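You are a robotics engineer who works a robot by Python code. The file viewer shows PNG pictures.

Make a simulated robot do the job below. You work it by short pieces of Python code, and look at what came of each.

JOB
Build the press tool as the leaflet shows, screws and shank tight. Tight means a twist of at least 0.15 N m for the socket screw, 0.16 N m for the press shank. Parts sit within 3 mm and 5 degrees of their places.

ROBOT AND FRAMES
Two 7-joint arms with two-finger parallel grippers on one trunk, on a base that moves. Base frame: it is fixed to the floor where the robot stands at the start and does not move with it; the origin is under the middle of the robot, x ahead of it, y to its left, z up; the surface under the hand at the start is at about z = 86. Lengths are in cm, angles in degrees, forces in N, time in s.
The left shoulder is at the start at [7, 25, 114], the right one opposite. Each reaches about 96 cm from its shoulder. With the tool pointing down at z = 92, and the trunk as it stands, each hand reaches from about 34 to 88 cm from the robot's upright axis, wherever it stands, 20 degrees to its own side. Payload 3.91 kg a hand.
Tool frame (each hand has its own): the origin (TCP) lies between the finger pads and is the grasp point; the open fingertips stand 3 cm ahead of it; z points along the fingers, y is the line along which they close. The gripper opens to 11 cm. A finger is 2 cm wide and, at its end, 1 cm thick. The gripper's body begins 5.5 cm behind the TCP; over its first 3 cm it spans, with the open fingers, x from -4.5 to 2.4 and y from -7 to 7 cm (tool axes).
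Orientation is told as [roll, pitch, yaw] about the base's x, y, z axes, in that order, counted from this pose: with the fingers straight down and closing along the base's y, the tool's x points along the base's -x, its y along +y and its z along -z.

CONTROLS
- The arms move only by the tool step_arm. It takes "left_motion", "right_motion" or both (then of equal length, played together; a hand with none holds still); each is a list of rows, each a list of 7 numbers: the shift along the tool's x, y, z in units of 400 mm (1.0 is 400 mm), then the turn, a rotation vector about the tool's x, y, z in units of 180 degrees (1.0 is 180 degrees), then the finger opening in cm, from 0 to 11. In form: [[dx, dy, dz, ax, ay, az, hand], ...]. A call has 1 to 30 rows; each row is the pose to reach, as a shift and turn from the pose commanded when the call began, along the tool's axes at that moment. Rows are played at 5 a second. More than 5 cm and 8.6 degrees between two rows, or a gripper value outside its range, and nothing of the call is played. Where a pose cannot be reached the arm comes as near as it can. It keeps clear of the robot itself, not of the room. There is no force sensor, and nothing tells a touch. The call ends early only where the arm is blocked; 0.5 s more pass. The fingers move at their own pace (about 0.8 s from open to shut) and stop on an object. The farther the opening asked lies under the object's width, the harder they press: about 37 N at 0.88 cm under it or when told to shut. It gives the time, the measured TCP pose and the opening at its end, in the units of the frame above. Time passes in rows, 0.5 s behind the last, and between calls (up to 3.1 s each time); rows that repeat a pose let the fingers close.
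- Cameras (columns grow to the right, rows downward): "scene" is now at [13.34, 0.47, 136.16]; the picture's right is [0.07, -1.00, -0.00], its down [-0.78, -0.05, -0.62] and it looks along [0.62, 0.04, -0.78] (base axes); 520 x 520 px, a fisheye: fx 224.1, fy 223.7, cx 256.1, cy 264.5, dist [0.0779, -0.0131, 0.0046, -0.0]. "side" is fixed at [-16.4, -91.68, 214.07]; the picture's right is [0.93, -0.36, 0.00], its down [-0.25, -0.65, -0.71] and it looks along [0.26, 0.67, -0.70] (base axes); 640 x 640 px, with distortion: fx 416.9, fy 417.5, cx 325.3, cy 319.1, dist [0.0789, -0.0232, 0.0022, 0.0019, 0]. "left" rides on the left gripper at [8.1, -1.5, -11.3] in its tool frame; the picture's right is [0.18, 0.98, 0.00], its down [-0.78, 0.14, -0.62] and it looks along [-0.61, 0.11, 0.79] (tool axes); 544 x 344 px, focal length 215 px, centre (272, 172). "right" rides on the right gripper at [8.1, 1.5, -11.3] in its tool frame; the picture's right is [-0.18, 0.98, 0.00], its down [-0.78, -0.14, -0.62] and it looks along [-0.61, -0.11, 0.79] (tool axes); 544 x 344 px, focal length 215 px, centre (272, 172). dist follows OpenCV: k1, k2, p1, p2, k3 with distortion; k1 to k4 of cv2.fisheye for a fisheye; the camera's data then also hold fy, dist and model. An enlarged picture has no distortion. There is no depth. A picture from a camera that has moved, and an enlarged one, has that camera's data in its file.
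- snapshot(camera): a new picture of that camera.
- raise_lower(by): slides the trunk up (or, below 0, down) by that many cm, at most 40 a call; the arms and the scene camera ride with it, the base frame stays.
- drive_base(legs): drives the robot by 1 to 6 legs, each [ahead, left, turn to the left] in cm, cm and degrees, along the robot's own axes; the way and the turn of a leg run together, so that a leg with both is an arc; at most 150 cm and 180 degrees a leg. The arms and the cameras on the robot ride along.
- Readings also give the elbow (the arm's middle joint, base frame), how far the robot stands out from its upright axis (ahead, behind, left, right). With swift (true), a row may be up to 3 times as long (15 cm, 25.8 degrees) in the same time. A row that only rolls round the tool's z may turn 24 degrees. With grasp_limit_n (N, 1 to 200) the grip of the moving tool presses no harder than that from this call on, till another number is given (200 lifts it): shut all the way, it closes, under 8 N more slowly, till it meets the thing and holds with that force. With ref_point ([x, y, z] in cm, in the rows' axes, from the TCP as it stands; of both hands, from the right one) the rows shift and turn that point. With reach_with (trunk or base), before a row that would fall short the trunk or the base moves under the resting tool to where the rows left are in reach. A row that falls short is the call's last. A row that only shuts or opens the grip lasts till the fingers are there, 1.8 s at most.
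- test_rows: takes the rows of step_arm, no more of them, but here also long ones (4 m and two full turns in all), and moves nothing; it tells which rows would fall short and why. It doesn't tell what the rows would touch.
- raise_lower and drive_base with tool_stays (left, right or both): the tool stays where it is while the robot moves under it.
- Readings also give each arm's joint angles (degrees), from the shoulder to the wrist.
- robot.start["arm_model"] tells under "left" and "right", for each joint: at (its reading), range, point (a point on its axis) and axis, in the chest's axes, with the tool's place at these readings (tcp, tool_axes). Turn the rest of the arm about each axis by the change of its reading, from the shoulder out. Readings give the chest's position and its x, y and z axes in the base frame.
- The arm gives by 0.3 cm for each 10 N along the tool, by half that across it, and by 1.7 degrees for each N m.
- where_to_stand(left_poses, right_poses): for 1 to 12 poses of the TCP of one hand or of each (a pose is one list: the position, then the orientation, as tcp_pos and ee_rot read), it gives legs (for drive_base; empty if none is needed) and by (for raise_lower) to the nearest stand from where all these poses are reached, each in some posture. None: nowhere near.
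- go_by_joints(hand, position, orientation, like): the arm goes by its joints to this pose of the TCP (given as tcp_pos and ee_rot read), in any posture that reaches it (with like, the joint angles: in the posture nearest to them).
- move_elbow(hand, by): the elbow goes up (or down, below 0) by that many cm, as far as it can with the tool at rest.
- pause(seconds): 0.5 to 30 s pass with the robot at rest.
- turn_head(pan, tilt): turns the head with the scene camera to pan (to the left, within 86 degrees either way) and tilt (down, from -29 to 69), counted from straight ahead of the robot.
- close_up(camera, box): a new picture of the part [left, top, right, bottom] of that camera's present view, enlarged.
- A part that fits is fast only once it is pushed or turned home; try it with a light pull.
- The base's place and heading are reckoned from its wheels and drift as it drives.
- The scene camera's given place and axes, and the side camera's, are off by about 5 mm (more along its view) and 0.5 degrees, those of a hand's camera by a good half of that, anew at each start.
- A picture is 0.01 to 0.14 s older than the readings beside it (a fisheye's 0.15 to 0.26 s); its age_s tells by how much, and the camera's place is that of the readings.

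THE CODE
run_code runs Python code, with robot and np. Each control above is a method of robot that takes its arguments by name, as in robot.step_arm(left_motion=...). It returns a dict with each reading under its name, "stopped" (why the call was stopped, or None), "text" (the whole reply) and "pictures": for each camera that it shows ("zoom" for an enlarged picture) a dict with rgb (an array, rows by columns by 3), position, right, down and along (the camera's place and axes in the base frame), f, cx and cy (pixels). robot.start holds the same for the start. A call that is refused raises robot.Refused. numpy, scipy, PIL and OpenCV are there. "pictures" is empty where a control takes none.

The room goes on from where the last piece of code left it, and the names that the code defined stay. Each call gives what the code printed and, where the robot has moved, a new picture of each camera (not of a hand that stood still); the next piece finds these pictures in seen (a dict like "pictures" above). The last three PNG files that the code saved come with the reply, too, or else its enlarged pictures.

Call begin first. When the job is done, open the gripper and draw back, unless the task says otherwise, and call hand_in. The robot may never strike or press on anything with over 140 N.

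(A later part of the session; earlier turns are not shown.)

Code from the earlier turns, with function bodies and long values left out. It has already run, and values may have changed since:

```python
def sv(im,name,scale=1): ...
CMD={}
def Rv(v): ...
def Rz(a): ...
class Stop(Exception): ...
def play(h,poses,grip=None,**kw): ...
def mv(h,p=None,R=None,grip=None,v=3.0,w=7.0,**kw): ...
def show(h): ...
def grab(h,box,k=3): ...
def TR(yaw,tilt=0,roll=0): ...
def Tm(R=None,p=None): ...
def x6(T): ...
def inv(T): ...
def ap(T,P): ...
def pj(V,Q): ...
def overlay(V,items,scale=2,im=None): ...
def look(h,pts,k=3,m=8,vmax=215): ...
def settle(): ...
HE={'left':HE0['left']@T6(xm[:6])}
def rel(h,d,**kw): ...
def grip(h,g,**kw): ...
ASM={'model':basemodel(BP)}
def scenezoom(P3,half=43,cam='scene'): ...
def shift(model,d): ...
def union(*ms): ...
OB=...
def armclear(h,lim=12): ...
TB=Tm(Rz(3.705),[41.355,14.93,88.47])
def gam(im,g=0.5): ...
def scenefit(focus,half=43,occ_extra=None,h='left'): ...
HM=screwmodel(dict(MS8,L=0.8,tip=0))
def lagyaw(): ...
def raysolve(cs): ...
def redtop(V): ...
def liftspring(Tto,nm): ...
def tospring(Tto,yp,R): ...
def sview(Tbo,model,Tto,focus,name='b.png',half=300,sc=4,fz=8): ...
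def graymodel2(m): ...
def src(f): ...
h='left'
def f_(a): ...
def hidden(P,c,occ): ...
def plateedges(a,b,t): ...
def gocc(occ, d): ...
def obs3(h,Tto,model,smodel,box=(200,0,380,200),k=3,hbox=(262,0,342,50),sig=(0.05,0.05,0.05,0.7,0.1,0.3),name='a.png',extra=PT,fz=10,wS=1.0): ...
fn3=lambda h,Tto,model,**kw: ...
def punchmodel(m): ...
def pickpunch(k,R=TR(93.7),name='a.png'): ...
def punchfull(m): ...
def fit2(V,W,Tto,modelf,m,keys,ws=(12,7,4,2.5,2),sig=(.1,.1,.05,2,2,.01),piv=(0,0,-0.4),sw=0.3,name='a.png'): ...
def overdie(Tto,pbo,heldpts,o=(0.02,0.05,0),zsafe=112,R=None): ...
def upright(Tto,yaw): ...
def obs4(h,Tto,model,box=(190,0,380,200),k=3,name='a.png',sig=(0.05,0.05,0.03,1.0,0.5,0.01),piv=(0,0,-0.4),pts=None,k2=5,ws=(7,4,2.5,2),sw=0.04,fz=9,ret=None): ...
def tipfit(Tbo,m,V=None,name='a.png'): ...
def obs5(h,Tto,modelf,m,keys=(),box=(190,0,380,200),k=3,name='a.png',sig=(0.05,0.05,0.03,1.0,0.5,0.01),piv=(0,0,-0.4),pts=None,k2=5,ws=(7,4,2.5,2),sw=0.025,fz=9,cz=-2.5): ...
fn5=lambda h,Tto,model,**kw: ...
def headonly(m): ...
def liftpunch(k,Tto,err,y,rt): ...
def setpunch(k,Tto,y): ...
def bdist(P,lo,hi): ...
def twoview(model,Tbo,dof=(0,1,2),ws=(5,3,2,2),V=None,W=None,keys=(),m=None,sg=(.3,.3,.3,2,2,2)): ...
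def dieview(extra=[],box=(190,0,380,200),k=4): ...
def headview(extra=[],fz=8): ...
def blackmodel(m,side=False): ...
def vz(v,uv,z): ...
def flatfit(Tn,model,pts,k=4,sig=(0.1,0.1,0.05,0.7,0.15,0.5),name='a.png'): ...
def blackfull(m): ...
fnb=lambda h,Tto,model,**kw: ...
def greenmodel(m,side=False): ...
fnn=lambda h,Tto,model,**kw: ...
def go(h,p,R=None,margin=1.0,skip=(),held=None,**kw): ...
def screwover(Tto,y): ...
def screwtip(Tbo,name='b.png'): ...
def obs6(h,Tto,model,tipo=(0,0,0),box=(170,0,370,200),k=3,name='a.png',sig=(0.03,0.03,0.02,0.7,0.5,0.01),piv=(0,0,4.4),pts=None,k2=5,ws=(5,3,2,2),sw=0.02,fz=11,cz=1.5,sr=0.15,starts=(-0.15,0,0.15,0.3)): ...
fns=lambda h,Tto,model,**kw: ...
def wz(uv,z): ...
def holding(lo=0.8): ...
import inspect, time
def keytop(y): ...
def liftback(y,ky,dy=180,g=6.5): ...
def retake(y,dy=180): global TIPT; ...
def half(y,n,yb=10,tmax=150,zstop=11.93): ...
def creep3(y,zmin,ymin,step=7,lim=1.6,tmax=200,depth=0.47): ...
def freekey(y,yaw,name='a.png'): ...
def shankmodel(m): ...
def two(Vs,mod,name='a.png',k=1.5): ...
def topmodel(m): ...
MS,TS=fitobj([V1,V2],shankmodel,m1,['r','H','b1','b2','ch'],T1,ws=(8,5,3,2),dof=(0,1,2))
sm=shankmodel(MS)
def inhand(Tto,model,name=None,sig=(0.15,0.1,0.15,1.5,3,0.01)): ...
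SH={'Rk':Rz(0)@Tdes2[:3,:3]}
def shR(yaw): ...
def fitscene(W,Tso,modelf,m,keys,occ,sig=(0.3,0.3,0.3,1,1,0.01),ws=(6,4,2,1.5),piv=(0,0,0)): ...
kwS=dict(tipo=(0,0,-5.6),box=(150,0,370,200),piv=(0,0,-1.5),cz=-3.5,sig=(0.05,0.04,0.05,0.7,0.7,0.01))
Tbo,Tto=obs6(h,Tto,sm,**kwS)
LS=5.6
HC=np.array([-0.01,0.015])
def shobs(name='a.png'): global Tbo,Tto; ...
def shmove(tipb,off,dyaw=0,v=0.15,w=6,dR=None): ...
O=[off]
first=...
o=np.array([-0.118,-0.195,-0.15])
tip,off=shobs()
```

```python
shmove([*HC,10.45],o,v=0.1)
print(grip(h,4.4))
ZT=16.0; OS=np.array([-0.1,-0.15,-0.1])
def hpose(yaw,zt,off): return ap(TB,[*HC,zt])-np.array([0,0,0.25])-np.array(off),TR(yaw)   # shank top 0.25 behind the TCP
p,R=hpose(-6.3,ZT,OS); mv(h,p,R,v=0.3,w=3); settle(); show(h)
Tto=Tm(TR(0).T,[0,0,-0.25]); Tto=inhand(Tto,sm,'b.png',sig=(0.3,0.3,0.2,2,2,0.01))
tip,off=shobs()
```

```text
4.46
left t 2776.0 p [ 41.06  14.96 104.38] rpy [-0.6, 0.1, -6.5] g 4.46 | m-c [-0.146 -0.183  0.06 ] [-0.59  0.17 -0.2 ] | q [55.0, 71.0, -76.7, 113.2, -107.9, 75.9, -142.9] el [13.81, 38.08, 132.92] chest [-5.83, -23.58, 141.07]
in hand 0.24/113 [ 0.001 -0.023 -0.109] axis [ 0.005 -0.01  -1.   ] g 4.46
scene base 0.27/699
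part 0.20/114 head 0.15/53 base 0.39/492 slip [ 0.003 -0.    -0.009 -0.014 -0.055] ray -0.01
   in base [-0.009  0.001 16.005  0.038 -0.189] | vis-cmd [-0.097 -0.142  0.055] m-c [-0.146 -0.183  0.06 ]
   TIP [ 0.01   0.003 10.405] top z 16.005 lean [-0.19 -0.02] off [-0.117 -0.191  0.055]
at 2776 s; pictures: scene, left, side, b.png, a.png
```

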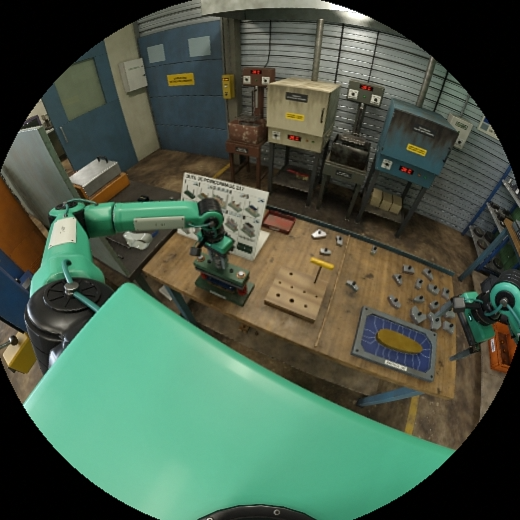

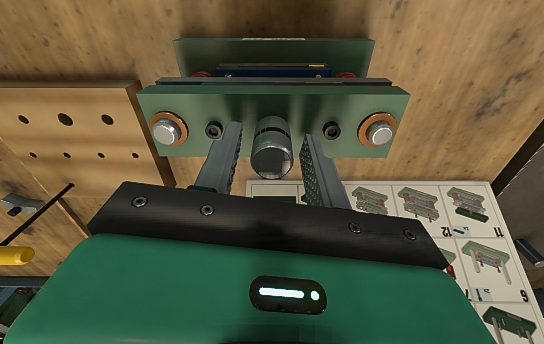

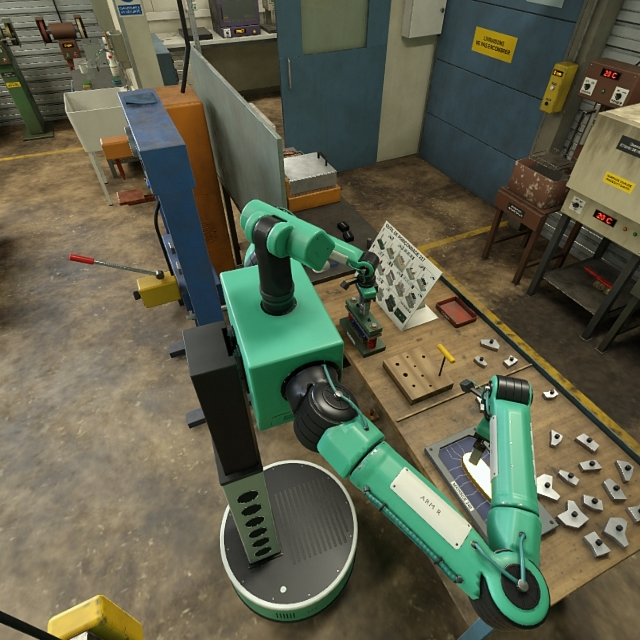

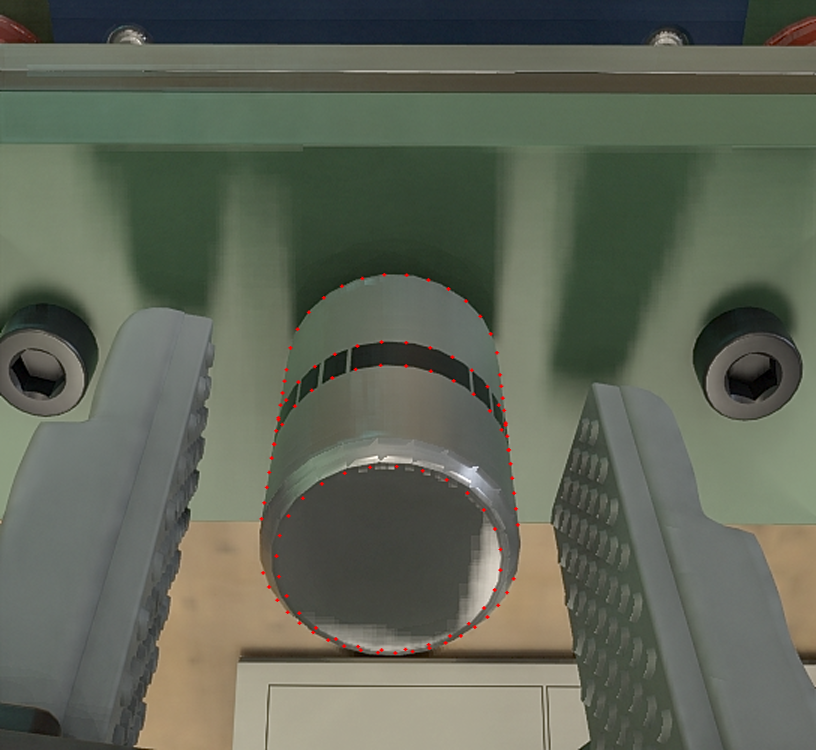

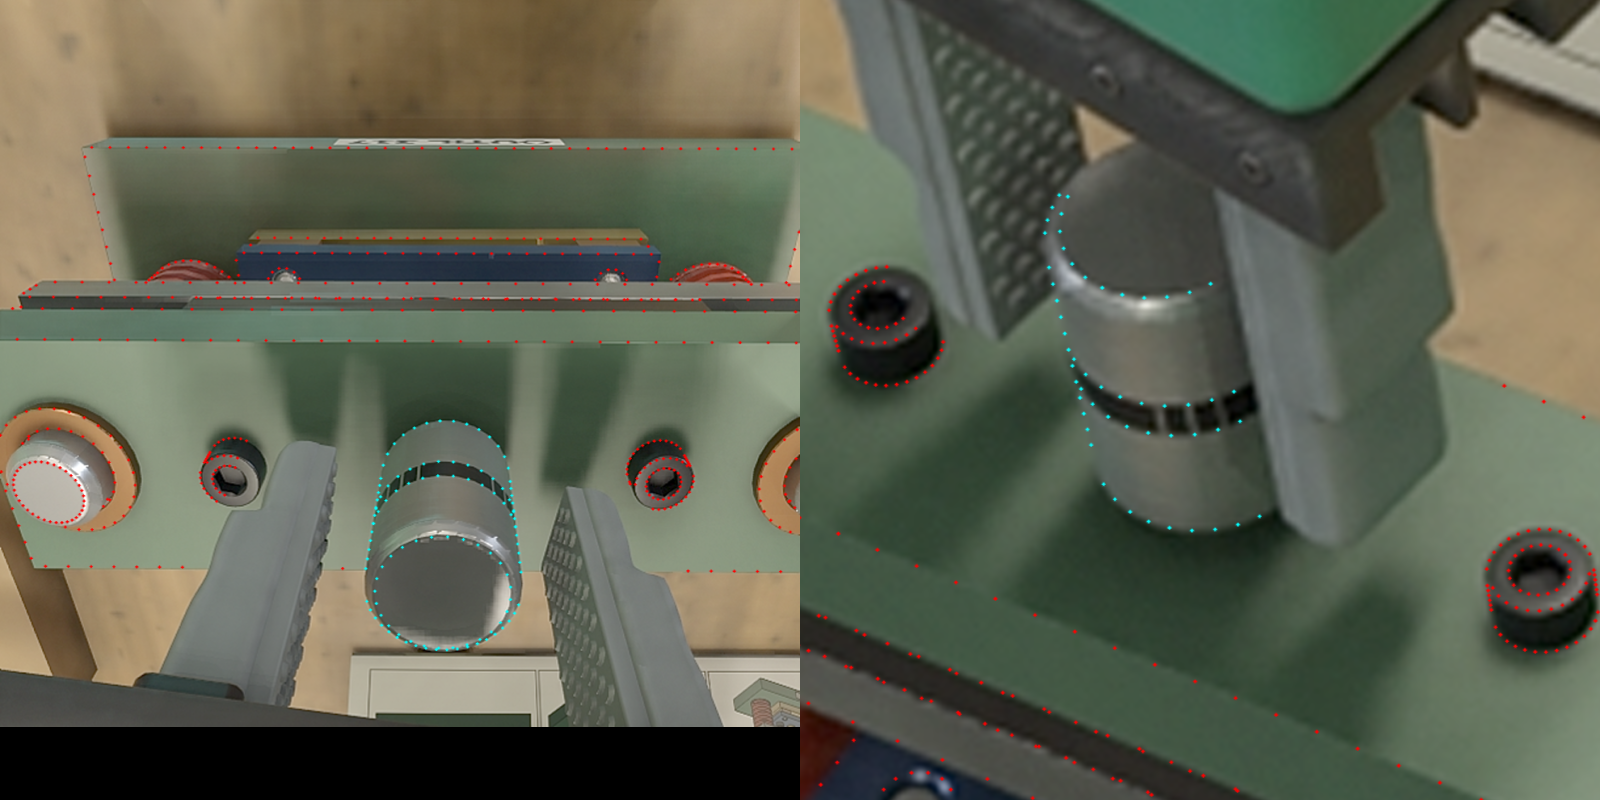

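```python
PS=0.175
from scipy.ndimage import map_coordinates, gaussian_filter1d
def band(T=None):
    """brightness along the painted band, by angle in the tool frame"""
    V=grab(h,(240,95,305,160),5); T=Tto if T is None else T
    a=np.radians(np.arange(-62,50,0.25)); z=T[:3,2]; x=np.array([1.,0,0]); x=x-z*(x@z); x/=np.linalg.norm(x); yv=np.cross(-z,x); G=V['rgb'].astype(float).mean(2); S=[]
    for d in (1.97,2.05,2.13,2.21):
        P=T[:3,3]-z*d+MS['r']*(np.cos(a)[:,None]*x+np.sin(a)[:,None]*yv); uv=pj(V,ap(inv(HE[h]),P)); S.append(map_coordinates(G,[uv[:,1],uv[:,0]],order=1,mode='nearest'))
    s=np.mean(S,0); s=gaussian_filter1d(s,1.5)-gaussian_filter1d(s,14); return s/np.std(s),V
def slipof(s0,s1,rng=14):
    n=int(rng*4); c=[np.sum(s0[n:-n]*s1[n+k:len(s1)-n+k])/np.sqrt(np.sum(s0[n:-n]**2)*np.sum(s1[n+k:len(s1)-n+k]**2)) for k in range(-n,n+1)]
    k=int(np.argmax(c)); return (k-n)/4,c[k]
def roll(y1,dz=0,w=7.5):
    y0=SH['yaw']; p0=CMD[h][0]; n=max(1,int(np.ceil(abs(y1-y0)/w))); P=[(p0+[0,0,dz*s],TR(y0+(y1-y0)*s)) for s in np.arange(1,n+1)/n]
    m=min(30,max(1,int(170//max(abs(y1-y0)/n,1e-3))))
    for i in range(0,n,m): play(h,P[i:i+m])
    SH['yaw']=y1; settle()
def wind(ya=295):
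    global Tto
    grip(h,4.4); roll(ya)
    Tto=inhand(Tm(TR(0).T,[0,0,-0.25]),sm,sig=(0.3,0.3,0.2,1,1,0.01))
    e=Tto[:3,3]+Tto[:3,2]*(-1.5)-np.array([0,-0.02,1.25])
    if np.linalg.norm(e)>0.6: raise Stop('shank off centre %s'%e)
    if np.linalg.norm(e)>0.12:
        mv(h,CMD[h][0]+CMD[h][1]@e*0.8,v=0.2); settle(); Tto=inhand(Tm(TR(0).T,[0,0,-0.25]),sm,sig=(0.3,0.3,0.2,1,1,0.01))
    g=grip(h,0,grasp_limit_n=200); Tto=inhand(Tto,sm); return g
def sstroke(yb=-10):
    wind(); s0,_=band(); roll(yb,-PS*(SH['yaw']-yb)/360-0.03,w=6.5); s1,V=band(); print('slip',slipof(s0,s1),'lag %.2f'%lagyaw()); tip,off=shobs(); return Tbo[2,3]
SH['yaw']=-6.3; mv(h,CMD[h][0]+[0,0,-0.1],TR(-6.3)); 
z=sstroke(); show(h)
```

```text
in hand 0.24/101 [-0.046 -0.11  -0.255] axis [-0.006 -0.004 -1.   ] g 4.46
in hand 0.57/87 [-0.01  -0.065 -0.332] axis [ 0.007 -0.015 -1.   ] g 2.73
slip (0.0, np.float64(0.976069783885951)) lag -0.30
scene base 0.28/735
part 0.39/93 head 0.22/42 base 0.33/542 slip [ 0.016  0.    -0.024 -0.33  -0.203] ray -0.07
   in base [-0.066 -0.019 15.922  0.454 -0.644] | vis-cmd [-0.164 -0.129  0.042] m-c [-0.116 -0.173  0.148]
   TIP [ 0.002  0.017 10.322] top z 15.922 lean [-0.69 -0.37] off [-0.167 -0.129  0.042]
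left t 2798.5 p [ 41.09  14.97 104.19] rpy [0.0, 0.1, -10.3] g 2.72 | m-c [-0.116 -0.173  0.148] [ 0.02  0.1  -0.3 ] | q [55.0, 71.0, -76.9, 113.3, -108.5, 76.0, -146.2] el [13.93, 38.44, 133.08] chest [-6.13, -23.62, 141.06]
at 2798 s; pictures: scene, left, side, a.png
```

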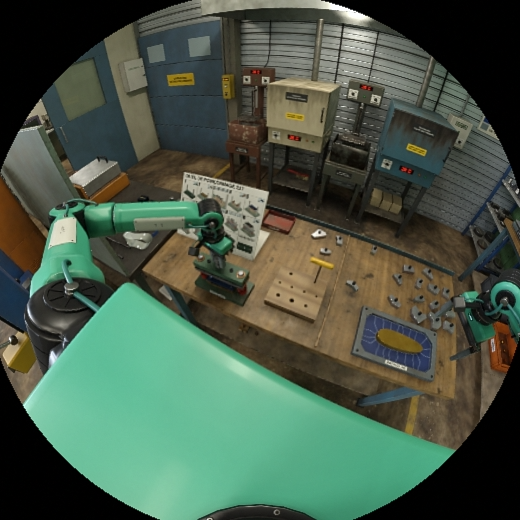

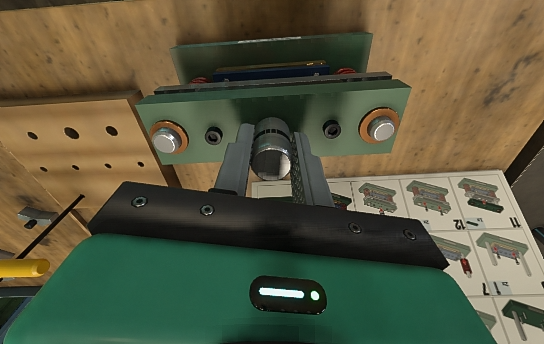

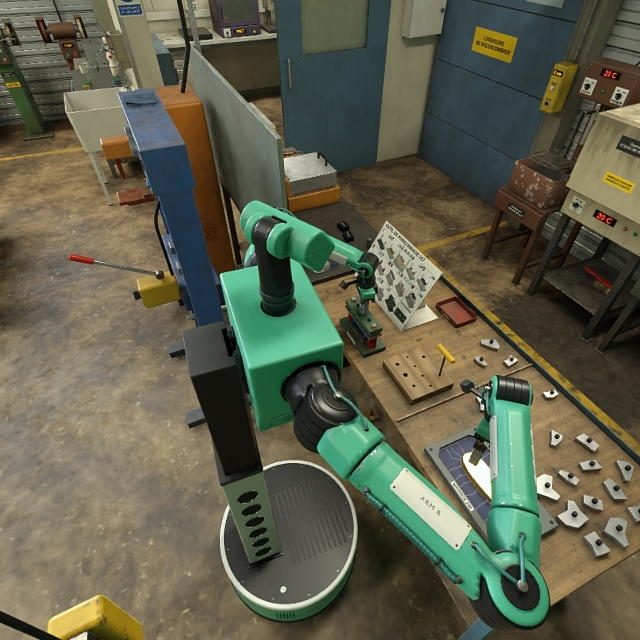

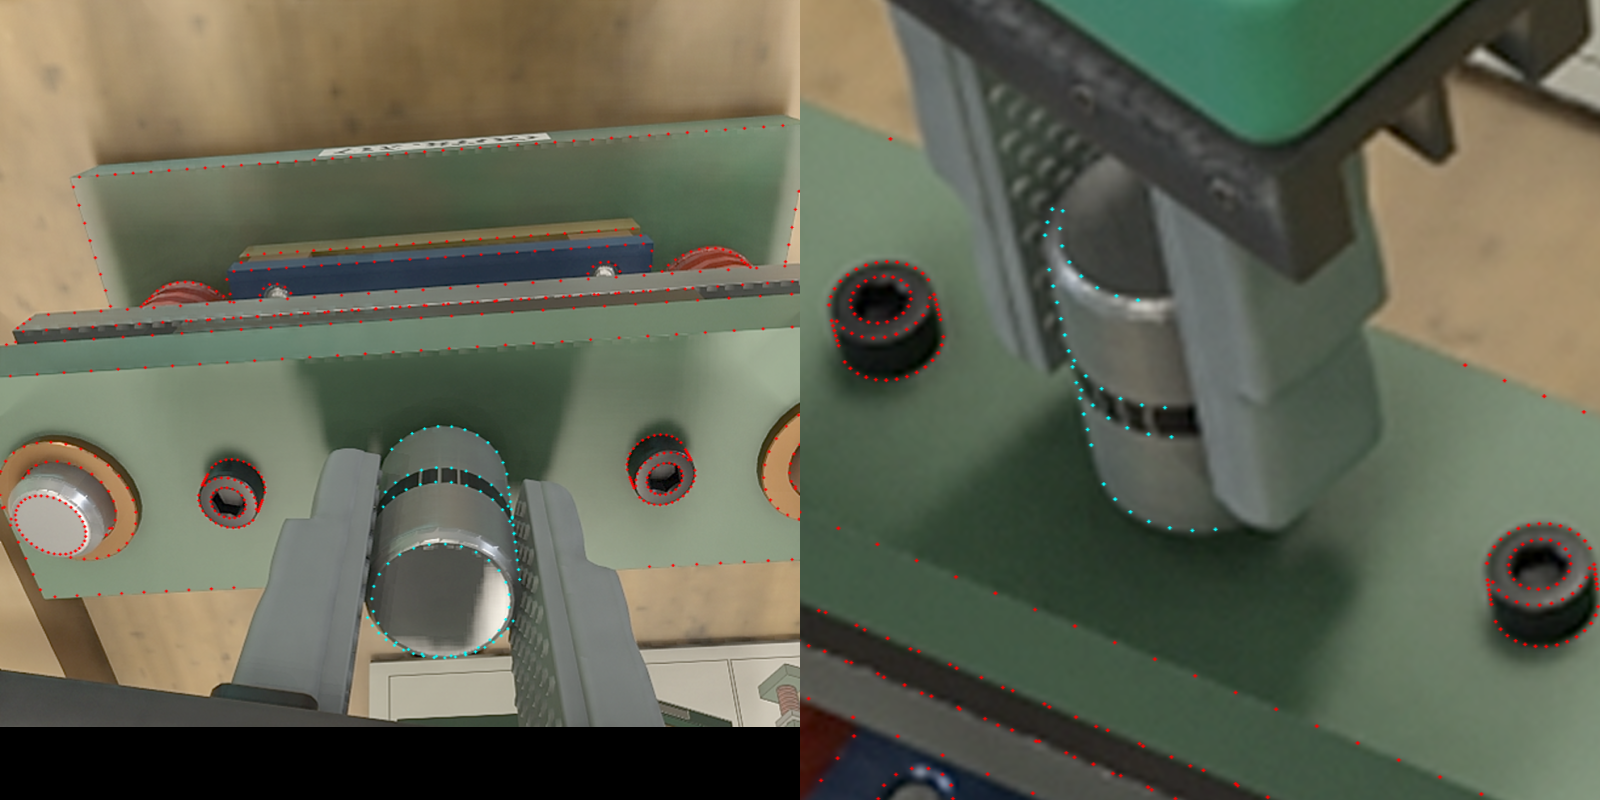

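```python
PS=0.125
for i in range(2):
    z=sstroke(); print('=== top',z)
show(h)
```

```text
in hand 0.24/104 [-0.034 -0.042 -0.335] axis [-0.006 -0.007 -1.   ] g 4.43
in hand 0.24/84 [ 0.018 -0.017 -0.356] axis [-0.006 -0.004 -1.   ] g 2.76
slip (-0.5, np.float64(0.9905450495205583)) lag -0.20
scene base 0.27/726
part 0.32/92 head 0.17/40 base 0.30/529 slip [ 0.01  -0.009 -0.021  0.06  -0.596] ray -0.03
   in base [-0.031  0.004 15.739  0.208 -0.29 ] | vis-cmd [-0.093 -0.14  -0.031] m-c [ 0.004 -0.203 -0.086]
   TIP [-0.001  0.021 10.139] top z 15.739 lean [-0.31 -0.17] off [-0.093 -0.146 -0.031]
=== top 15.738769595451377
in hand 0.23/102 [-0.013  0.031 -0.462] axis [-0.006 -0.005 -1.   ] g 4.41
in hand 0.24/105 [-0.076 -0.074 -0.256] axis [-0.005 -0.004 -1.   ] g 4.41
in hand 0.25/84 [-0.033 -0.019 -0.267] axis [-0.005 -0.004 -1.   ] g 2.73
slip (-0.5, np.float64(0.9863495482911544)) lag -0.10
scene base 0.27/727
part 0.34/93 head 0.14/43 base 0.32/532 slip [ 0.01  -0.009 -0.024  0.142 -0.562] ray -0.06
   in base [-0.015  0.009 15.568  0.208 -0.284] | vis-cmd [-0.169 -0.137 -0.145] m-c [-0.029 -0.289 -0.07 ]
   TIP [0.015 0.026 9.968] top z 15.568 lean [-0.31 -0.17] off [-0.175 -0.147 -0.145]
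=== top 15.568313121223994
left t 2845.0 p [ 41.22  14.87 103.87] rpy [-0.2, 0.1, -10.1] g 2.72 | m-c [-0.029 -0.289 -0.07 ] [-0.18  0.13 -0.1 ] | q [53.7, 70.8, -76.1, 113.0, -109.0, 75.8, -146.2] el [13.7, 38.37, 132.58] chest [-5.88, -23.51, 141.18]
at 2845 s; pictures: scene, side, a.png
```

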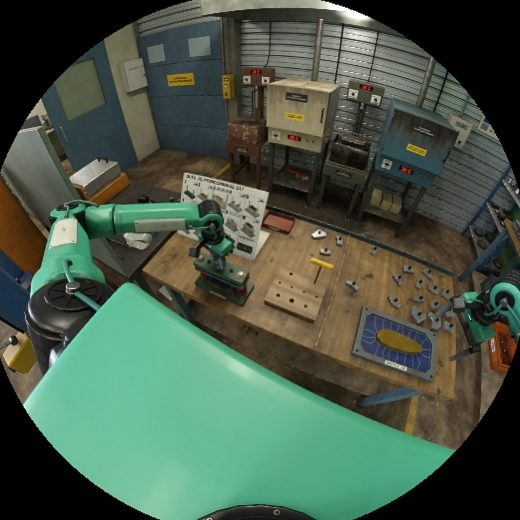

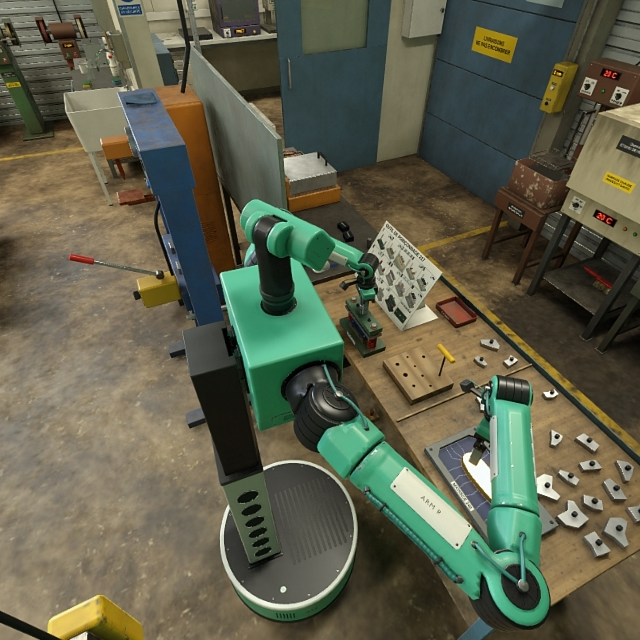

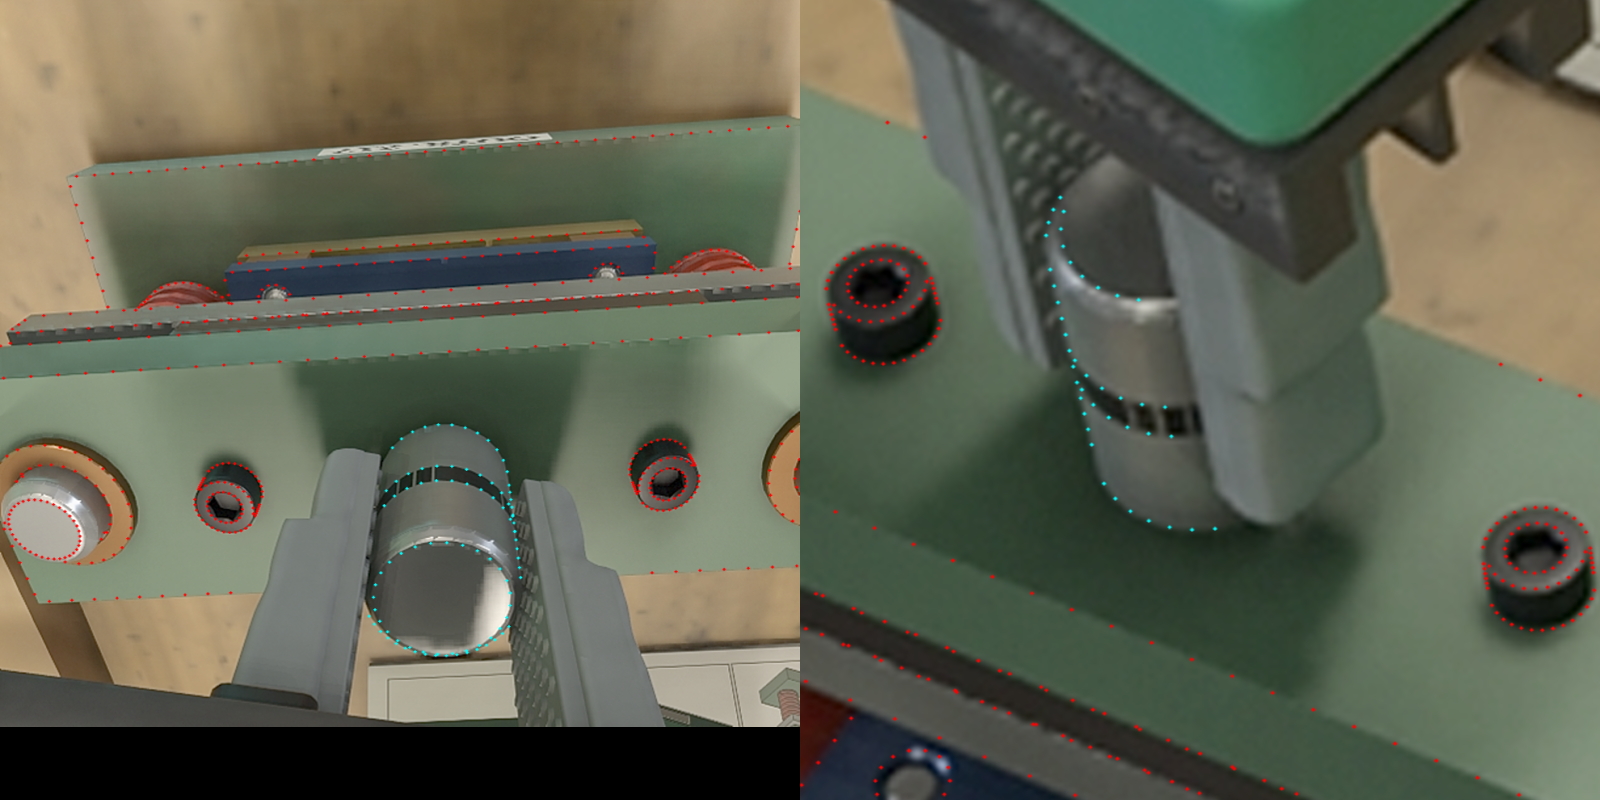

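```python
PS=0.175
wind(); s0,_=band(); log=[]; t0=time.time()
def screep(ymin=-12,step=12,tmax=200):
    global s0
    t0=time.time(); log=[]; st=step
    while SH['yaw']-3>ymin and time.time()-t0<tmax:
        d=min(st,SH['yaw']-ymin); y0=SH['yaw']; p0=CMD[h][0]; n=int(np.ceil(d/6.01))
        play(h,[(p0+[0,0,-PS*d*s/360],TR(y0-d*s)) for s in np.arange(1,n+1)/n]); SH['yaw']=y0-d
        s1,V=band(); sl,c=slipof(s0,s1); s0=s1; lag=lagyaw(); log.append((round(SH['yaw']),sl,round(float(c),2),round(float(lag),1)))
        if abs(sl)>0.5*d: print(log); return True
        st=step if (lag<0.4 and abs(sl)<1) else 6
    print(log); return False
print(screep()); tip,off=shobs(); show(h)
```

```text
in hand 0.25/103 [-0.06  -0.08  -0.201] axis [-0.    -0.003 -1.   ] g 4.39
in hand 0.49/87 [ 0.032 -0.056 -0.261] axis [ 0.011 -0.012 -1.   ] g 2.76
[(283, 0.0, 1.0, 0.2), (271, 0.0, 1.0, -0.0), (259, 0.0, 1.0, -0.0), (247, 0.0, 1.0, -0.3), (235, 0.0, 1.0, -0.0), (223, 0.25, 0.99, -0.2), (211, 0.0, 1.0, -0.1), (199, -0.25, 0.99, -0.1), (187, 0.0, 0.99, -0.2), (175, 0.0, 1.0, -0.1), (163, 0.0, 0.98, 0.1), (151, 0.0, 1.0, 0.0), (139, 0.0, 1.0, -0.1), (127, 0.0, 1.0, -0.0), (115, 0.0, 1.0, -0.1), (103, 0.0, 0.99, -0.2), (91, 0.0, 1.0, -0.2), (79, 0.0, 1.0, 0.1), (67, 0.0, 1.0, -0.0), (55, 0.0, 1.0, -0.1), (43, 0.0, 1.0, 0.2), (31, 0.0, 1.0, 0.1), (19, 0.0, 1.0, 0.3), (7, 0.25, 0.99, 0.3), (-5, -4.75, 0.96, 0.6), (-11, -5.75, 0.98, 0.4)]
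True
scene base 0.26/725
part 0.28/93 head 0.11/46 base 0.30/528 slip [-0.097  0.015 -0.045 -0.182  0.161] ray -0.04
   in base [-0.033 -0.002 15.455  0.391 -0.369] | vis-cmd [-0.037 -0.172 -0.081] m-c [-0.049 -0.279 -0.061]
   TIP [0.007 0.031 9.856] top z 15.455 lean [-0.41 -0.34] off [-0.052 -0.179 -0.081]
left t 2875.6 p [ 41.2   14.88 103.73] rpy [0.0, 0.3, -10.6] g 2.73 | m-c [-0.049 -0.279 -0.061] [0.06 0.29 0.4 ] | q [53.5, 70.5, -75.9, 112.6, -109.0, 75.8, -146.9] el [13.64, 38.32, 132.54] chest [-6.11, -23.6, 141.34]
at 2876 s; pictures: scene, side, a.png
```

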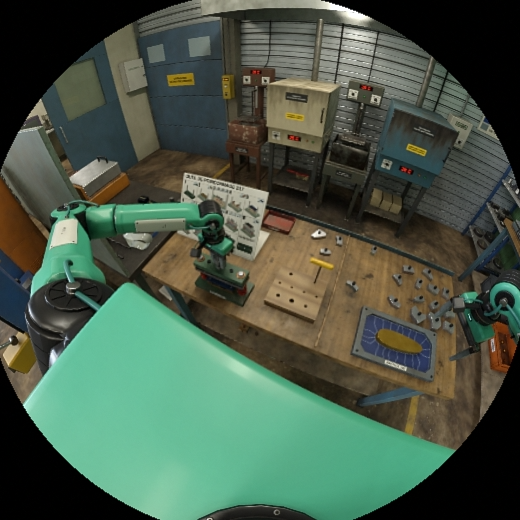

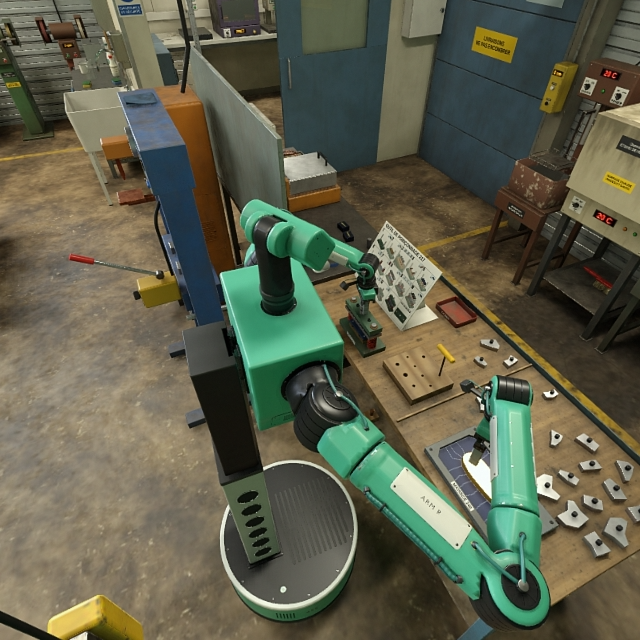

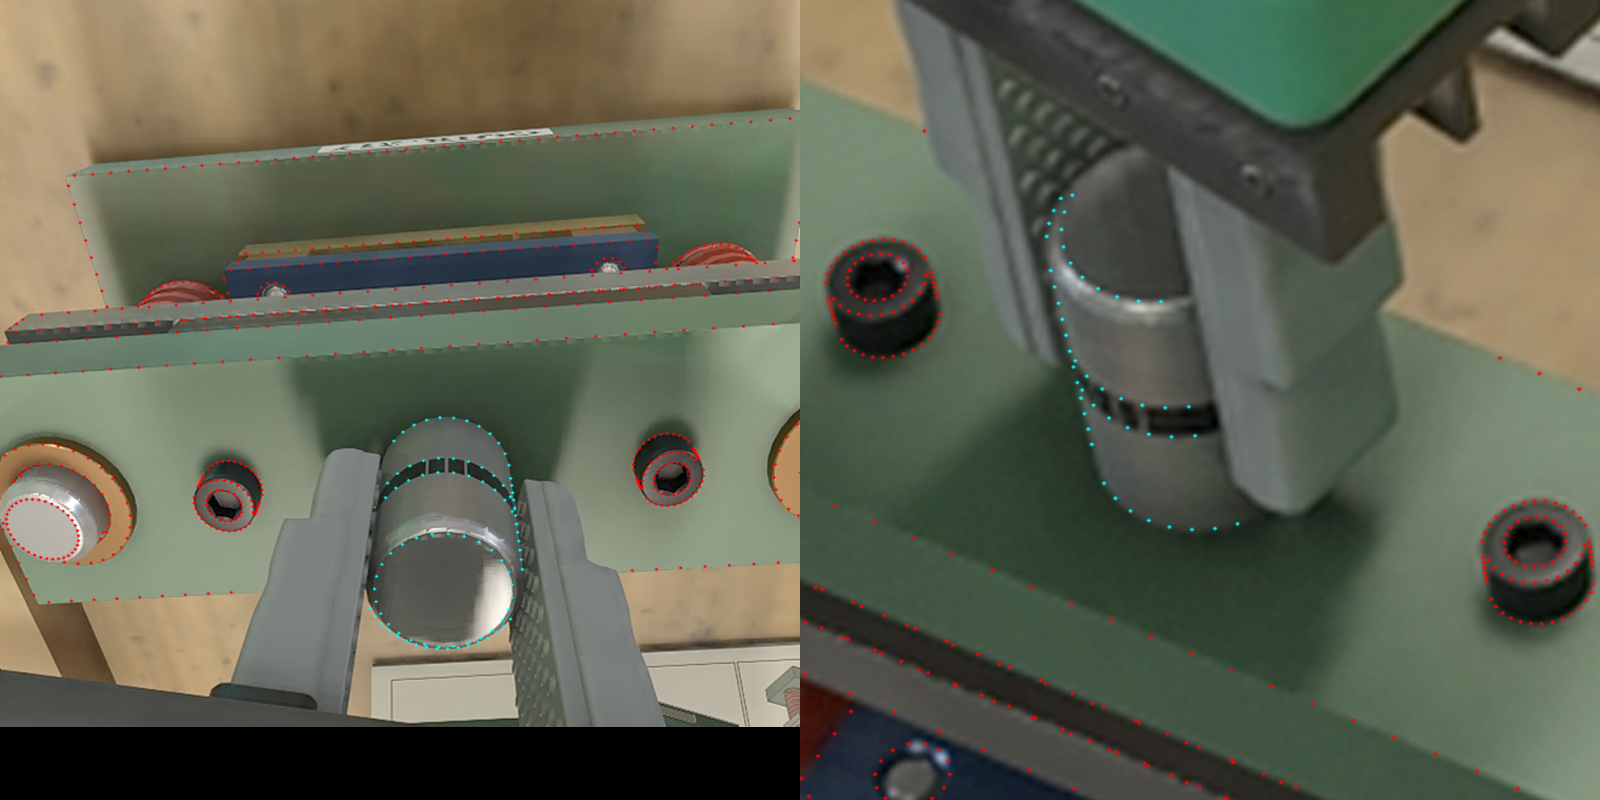

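```python
grip(h,4.4); roll(250); base=[]
for yw in (246,242,238,234,230,226):
    play(h,[(CMD[h][0],TR(yw))]); SH['yaw']=yw; base.append(lagyaw())
print('free lag',np.round(base,2),np.mean(base))
wind(250); s0,_=band(); log=[]
for yw in range(246,217,-4):
    play(h,[(CMD[h][0],TR(yw))]); SH['yaw']=yw; s1,V=band(); sl,c=slipof(s0,s1); s0=s1; log.append((yw,sl,round(float(c),2),round(float(lagyaw()),2)))
print(log); print('loaded lag',np.mean([l[3] for l in log[1:]]))
tip,off=shobs(); show(h)
```

```text
free lag [ 0.1 -0.2  0.2  0.2  0.2 -0.1] 0.06673861448010512
in hand 0.26/108 [-0.065 -0.113 -0.285] axis [-0.007 -0.004 -1.   ] g 4.4
in hand 0.20/86 [-0.082 -0.021 -0.295] axis [-0.005 -0.003 -1.   ] g 2.73
[(246, -2.75, 0.99, 1.1), (242, -4.25, 1.0, 0.7), (238, -4.75, 0.99, 0.2), (234, -3.25, 0.99, 0.8), (230, -4.0, 0.99, 1.1), (226, -4.0, 1.0, 0.8), (222, -4.0, 0.99, 0.7), (218, -4.5, 0.94, 0.7)]
loaded lag 0.7142857142857143
scene base 0.30/709
part 0.25/94 head 0.12/46 base 0.38/367 slip [ 0.02   0.012 -0.028 -0.422  0.14 ] ray -0.11
   in base [ 0.011  0.007 15.415 -0.038  0.26 ] | vis-cmd [-0.042 -0.106 -0.173] m-c [ 0.021 -0.109  0.059]
   TIP [0.002 0.025 9.815] top z 15.415 lean [ 0.09 -0.18] off [-0.067 -0.132 -0.173]
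left t 2896.8 p [ 41.27  15.05 103.85] rpy [0.1, -0.4, -141.3] g 2.75 | m-c [ 0.021 -0.109  0.059] [-0.33  0.25  0.7 ] | q [43.2, 69.1, -63.2, 112.4, -110.8, 79.8, 80.7] el [12.74, 37.82, 129.99] chest [-6.02, -23.53, 141.04]
at 2897 s; pictures: scene, left, side, a.png
```

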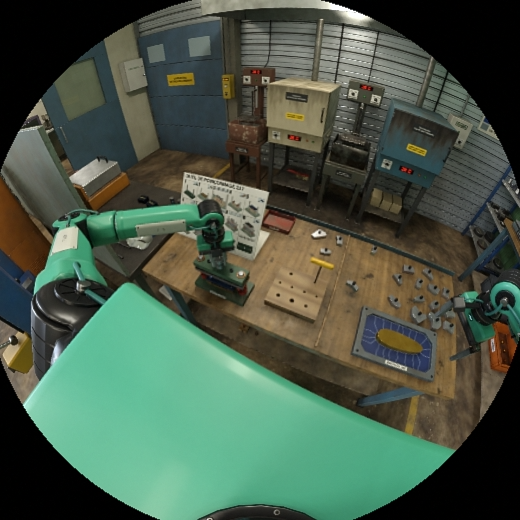

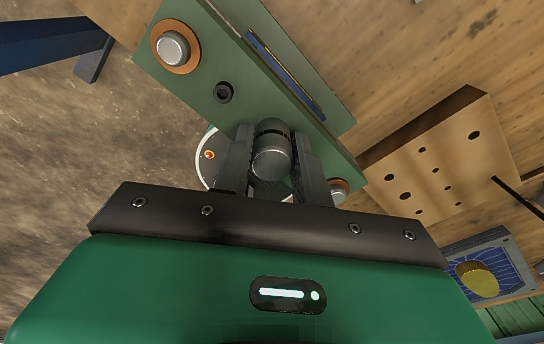

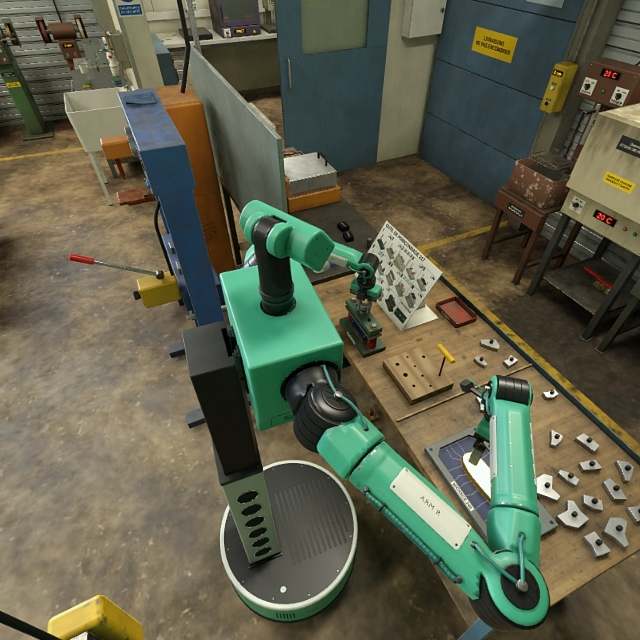

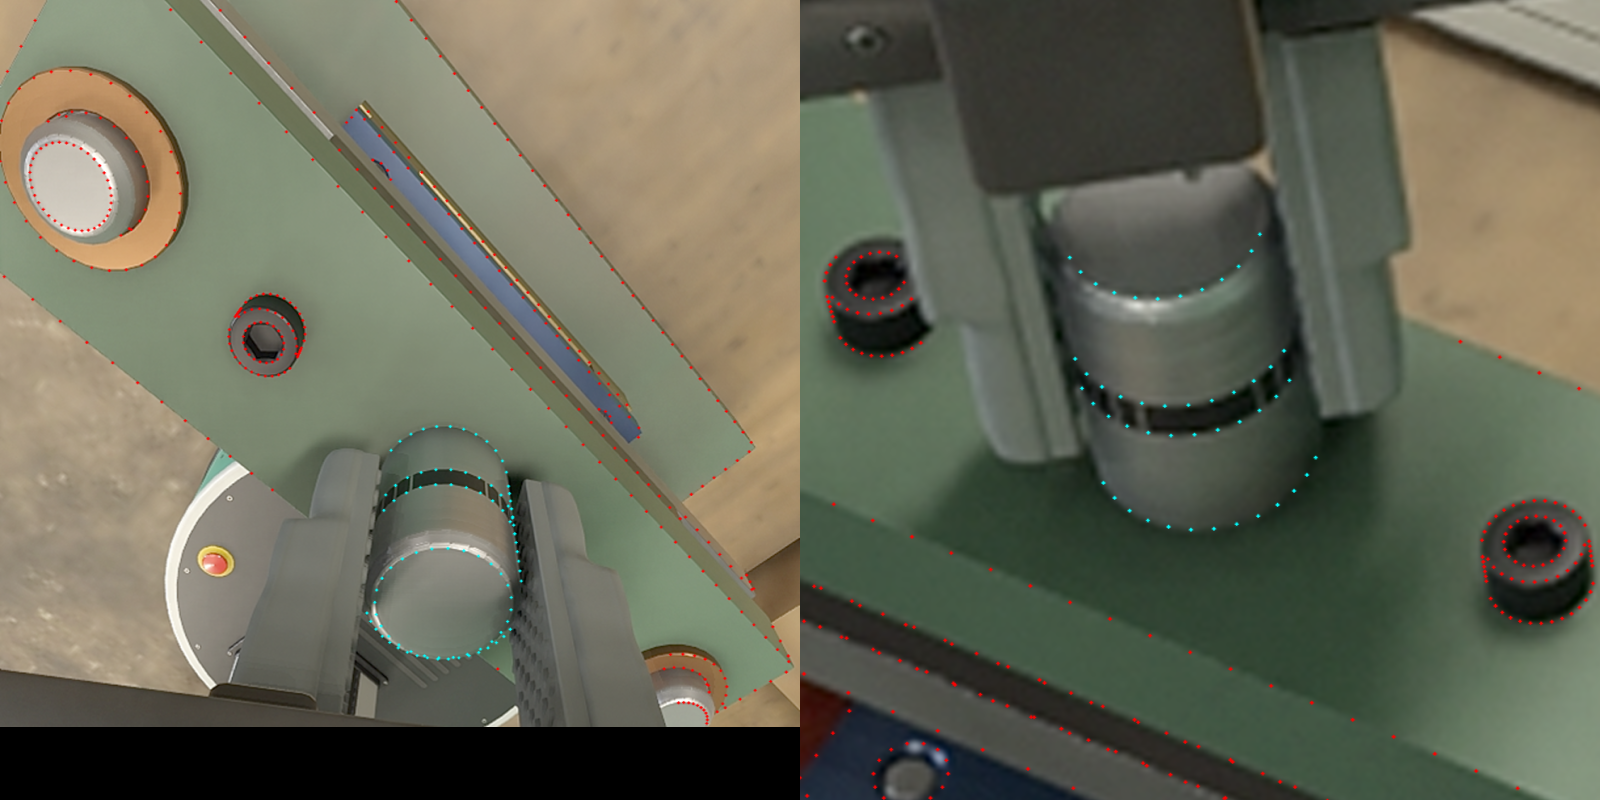

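```python
print(grip(h,5.0)); rel(h,[0,0,6],v=1.0); settle()
OB['shank2']=lambda P:np.maximum(np.hypot(*(P[:,:2]-TB[:2,3]).T)-1.4,P[:,2]-104.0)
rel(h,[0,0,4],v=1.5); roll(100); roll(4); show(h)
try:
    go(h,[33,15,113],TR(3.77,-30),grip=9); settle()
except Exception as e: print('not moved:',e)
show(h); armclear(h)
V=look(h,ap(TB,np.array([[a,b,z] for a in(-5,5) for b in(-11.5,11.5) for z in(-2.5,16)])),2); sv(gam(V['rgb'],0.75)[::-1,::-1],'a.png',2)
```

```text
5.04
left t 2909.4 p [ 41.29  15.16 113.69] rpy [0.0, 0.3, 4.2] g 5.04 | m-c [ 0.041  0.001 -0.101] [-0.02  0.3   0.2 ] | q [55.2, 73.2, -63.6, 117.8, -101.6, 88.2, -132.6] el [12.59, 39.02, 134.68] chest [-5.9, -23.39, 141.36]
left t 2911.7 p [ 33.15  15.1  112.76] rpy [-0.5, -29.7, 4.0] g 9.03 | m-c [ 0.15  0.1  -0.24] [-0.45  0.27 -0.02] | q [41.7, 93.7, -70.5, 142.5, -141.4, 57.1, -109.0] el [1.32, 41.3, 142.39] chest [-6.12, -23.39, 141.29]
arm clear []
at 2912 s; pictures: scene, left, side, a.png
```

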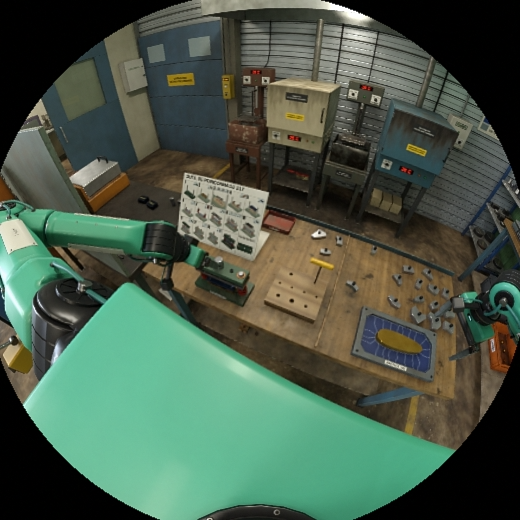

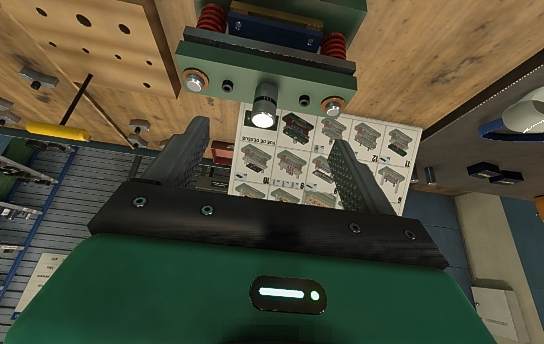

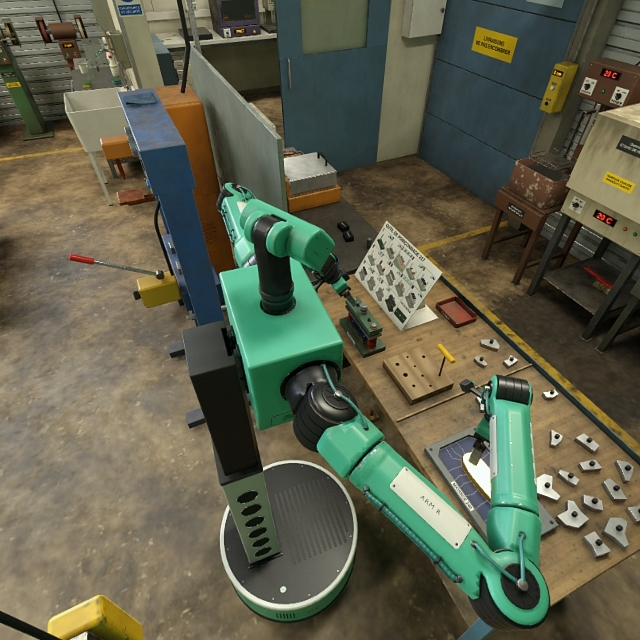

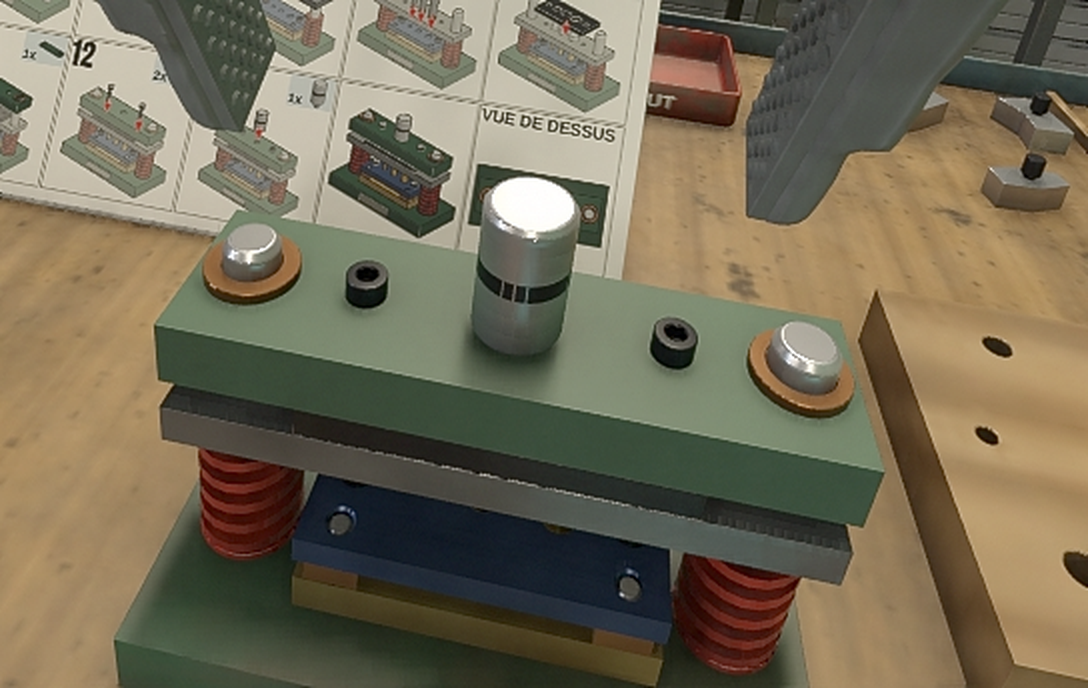

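```python
go(h,[36,10,120],TR(3.77,-15),grip=9); go(h,[42,-8,126],TR(3.77,0),grip=11); settle(); show(h); armclear(h)
W=scenezoom(ap(TB,[0,0,6]),half=42); sv(gam(W['rgb'],0.7),'a.png',2.2)
r=robot.close_up(camera='scene',box=[178,170,272,264]); sv(gam(r['pictures']['zoom']['rgb'],0.9),'b.png',2.5)
W=scenefit([0,0,8],occ_extra=[('y',(0,0),1.5,11,15.5)]); 
mS,Ts=fitscene(W,W['Tsb']@Tm(p=[*HC,15.43]),shankmodel,MS,[],[],sig=(0.03,0.03,0.3,1,1,0.01),ws=(4,2,1.5)); print('shank',x6(inv(W['Tsb'])@Ts))
sv(overlay(dict(W,rgb=gam(W['rgb'],0.7)),[(W['Tsb'],ASM['model'][0],W['ob']),(Ts,*sm)],2),'c.png')
```

```text
left t 2916.2 p [ 42.02  -8.03 125.92] rpy [-0.3, 0.3, 4.0] g 11.01 | m-c [ 0.02 -0.03 -0.08] [-0.32  0.28  0.23] | q [81.4, 43.0, -73.5, 120.2, -90.0, 102.0, -99.1] el [31.5, 27.13, 137.36] chest [-5.98, -23.58, 141.04]
arm clear []
scene base 0.27/842
scene fit 0.23/112 [ 0.004 -0.003 -0.036  0.21  -0.4   -0.   ]
shank [-0.006  0.012 15.394  0.21  -0.4   -0.   ]
at 2916 s; pictures: scene, left, side, a.png, b.png, c.png
```

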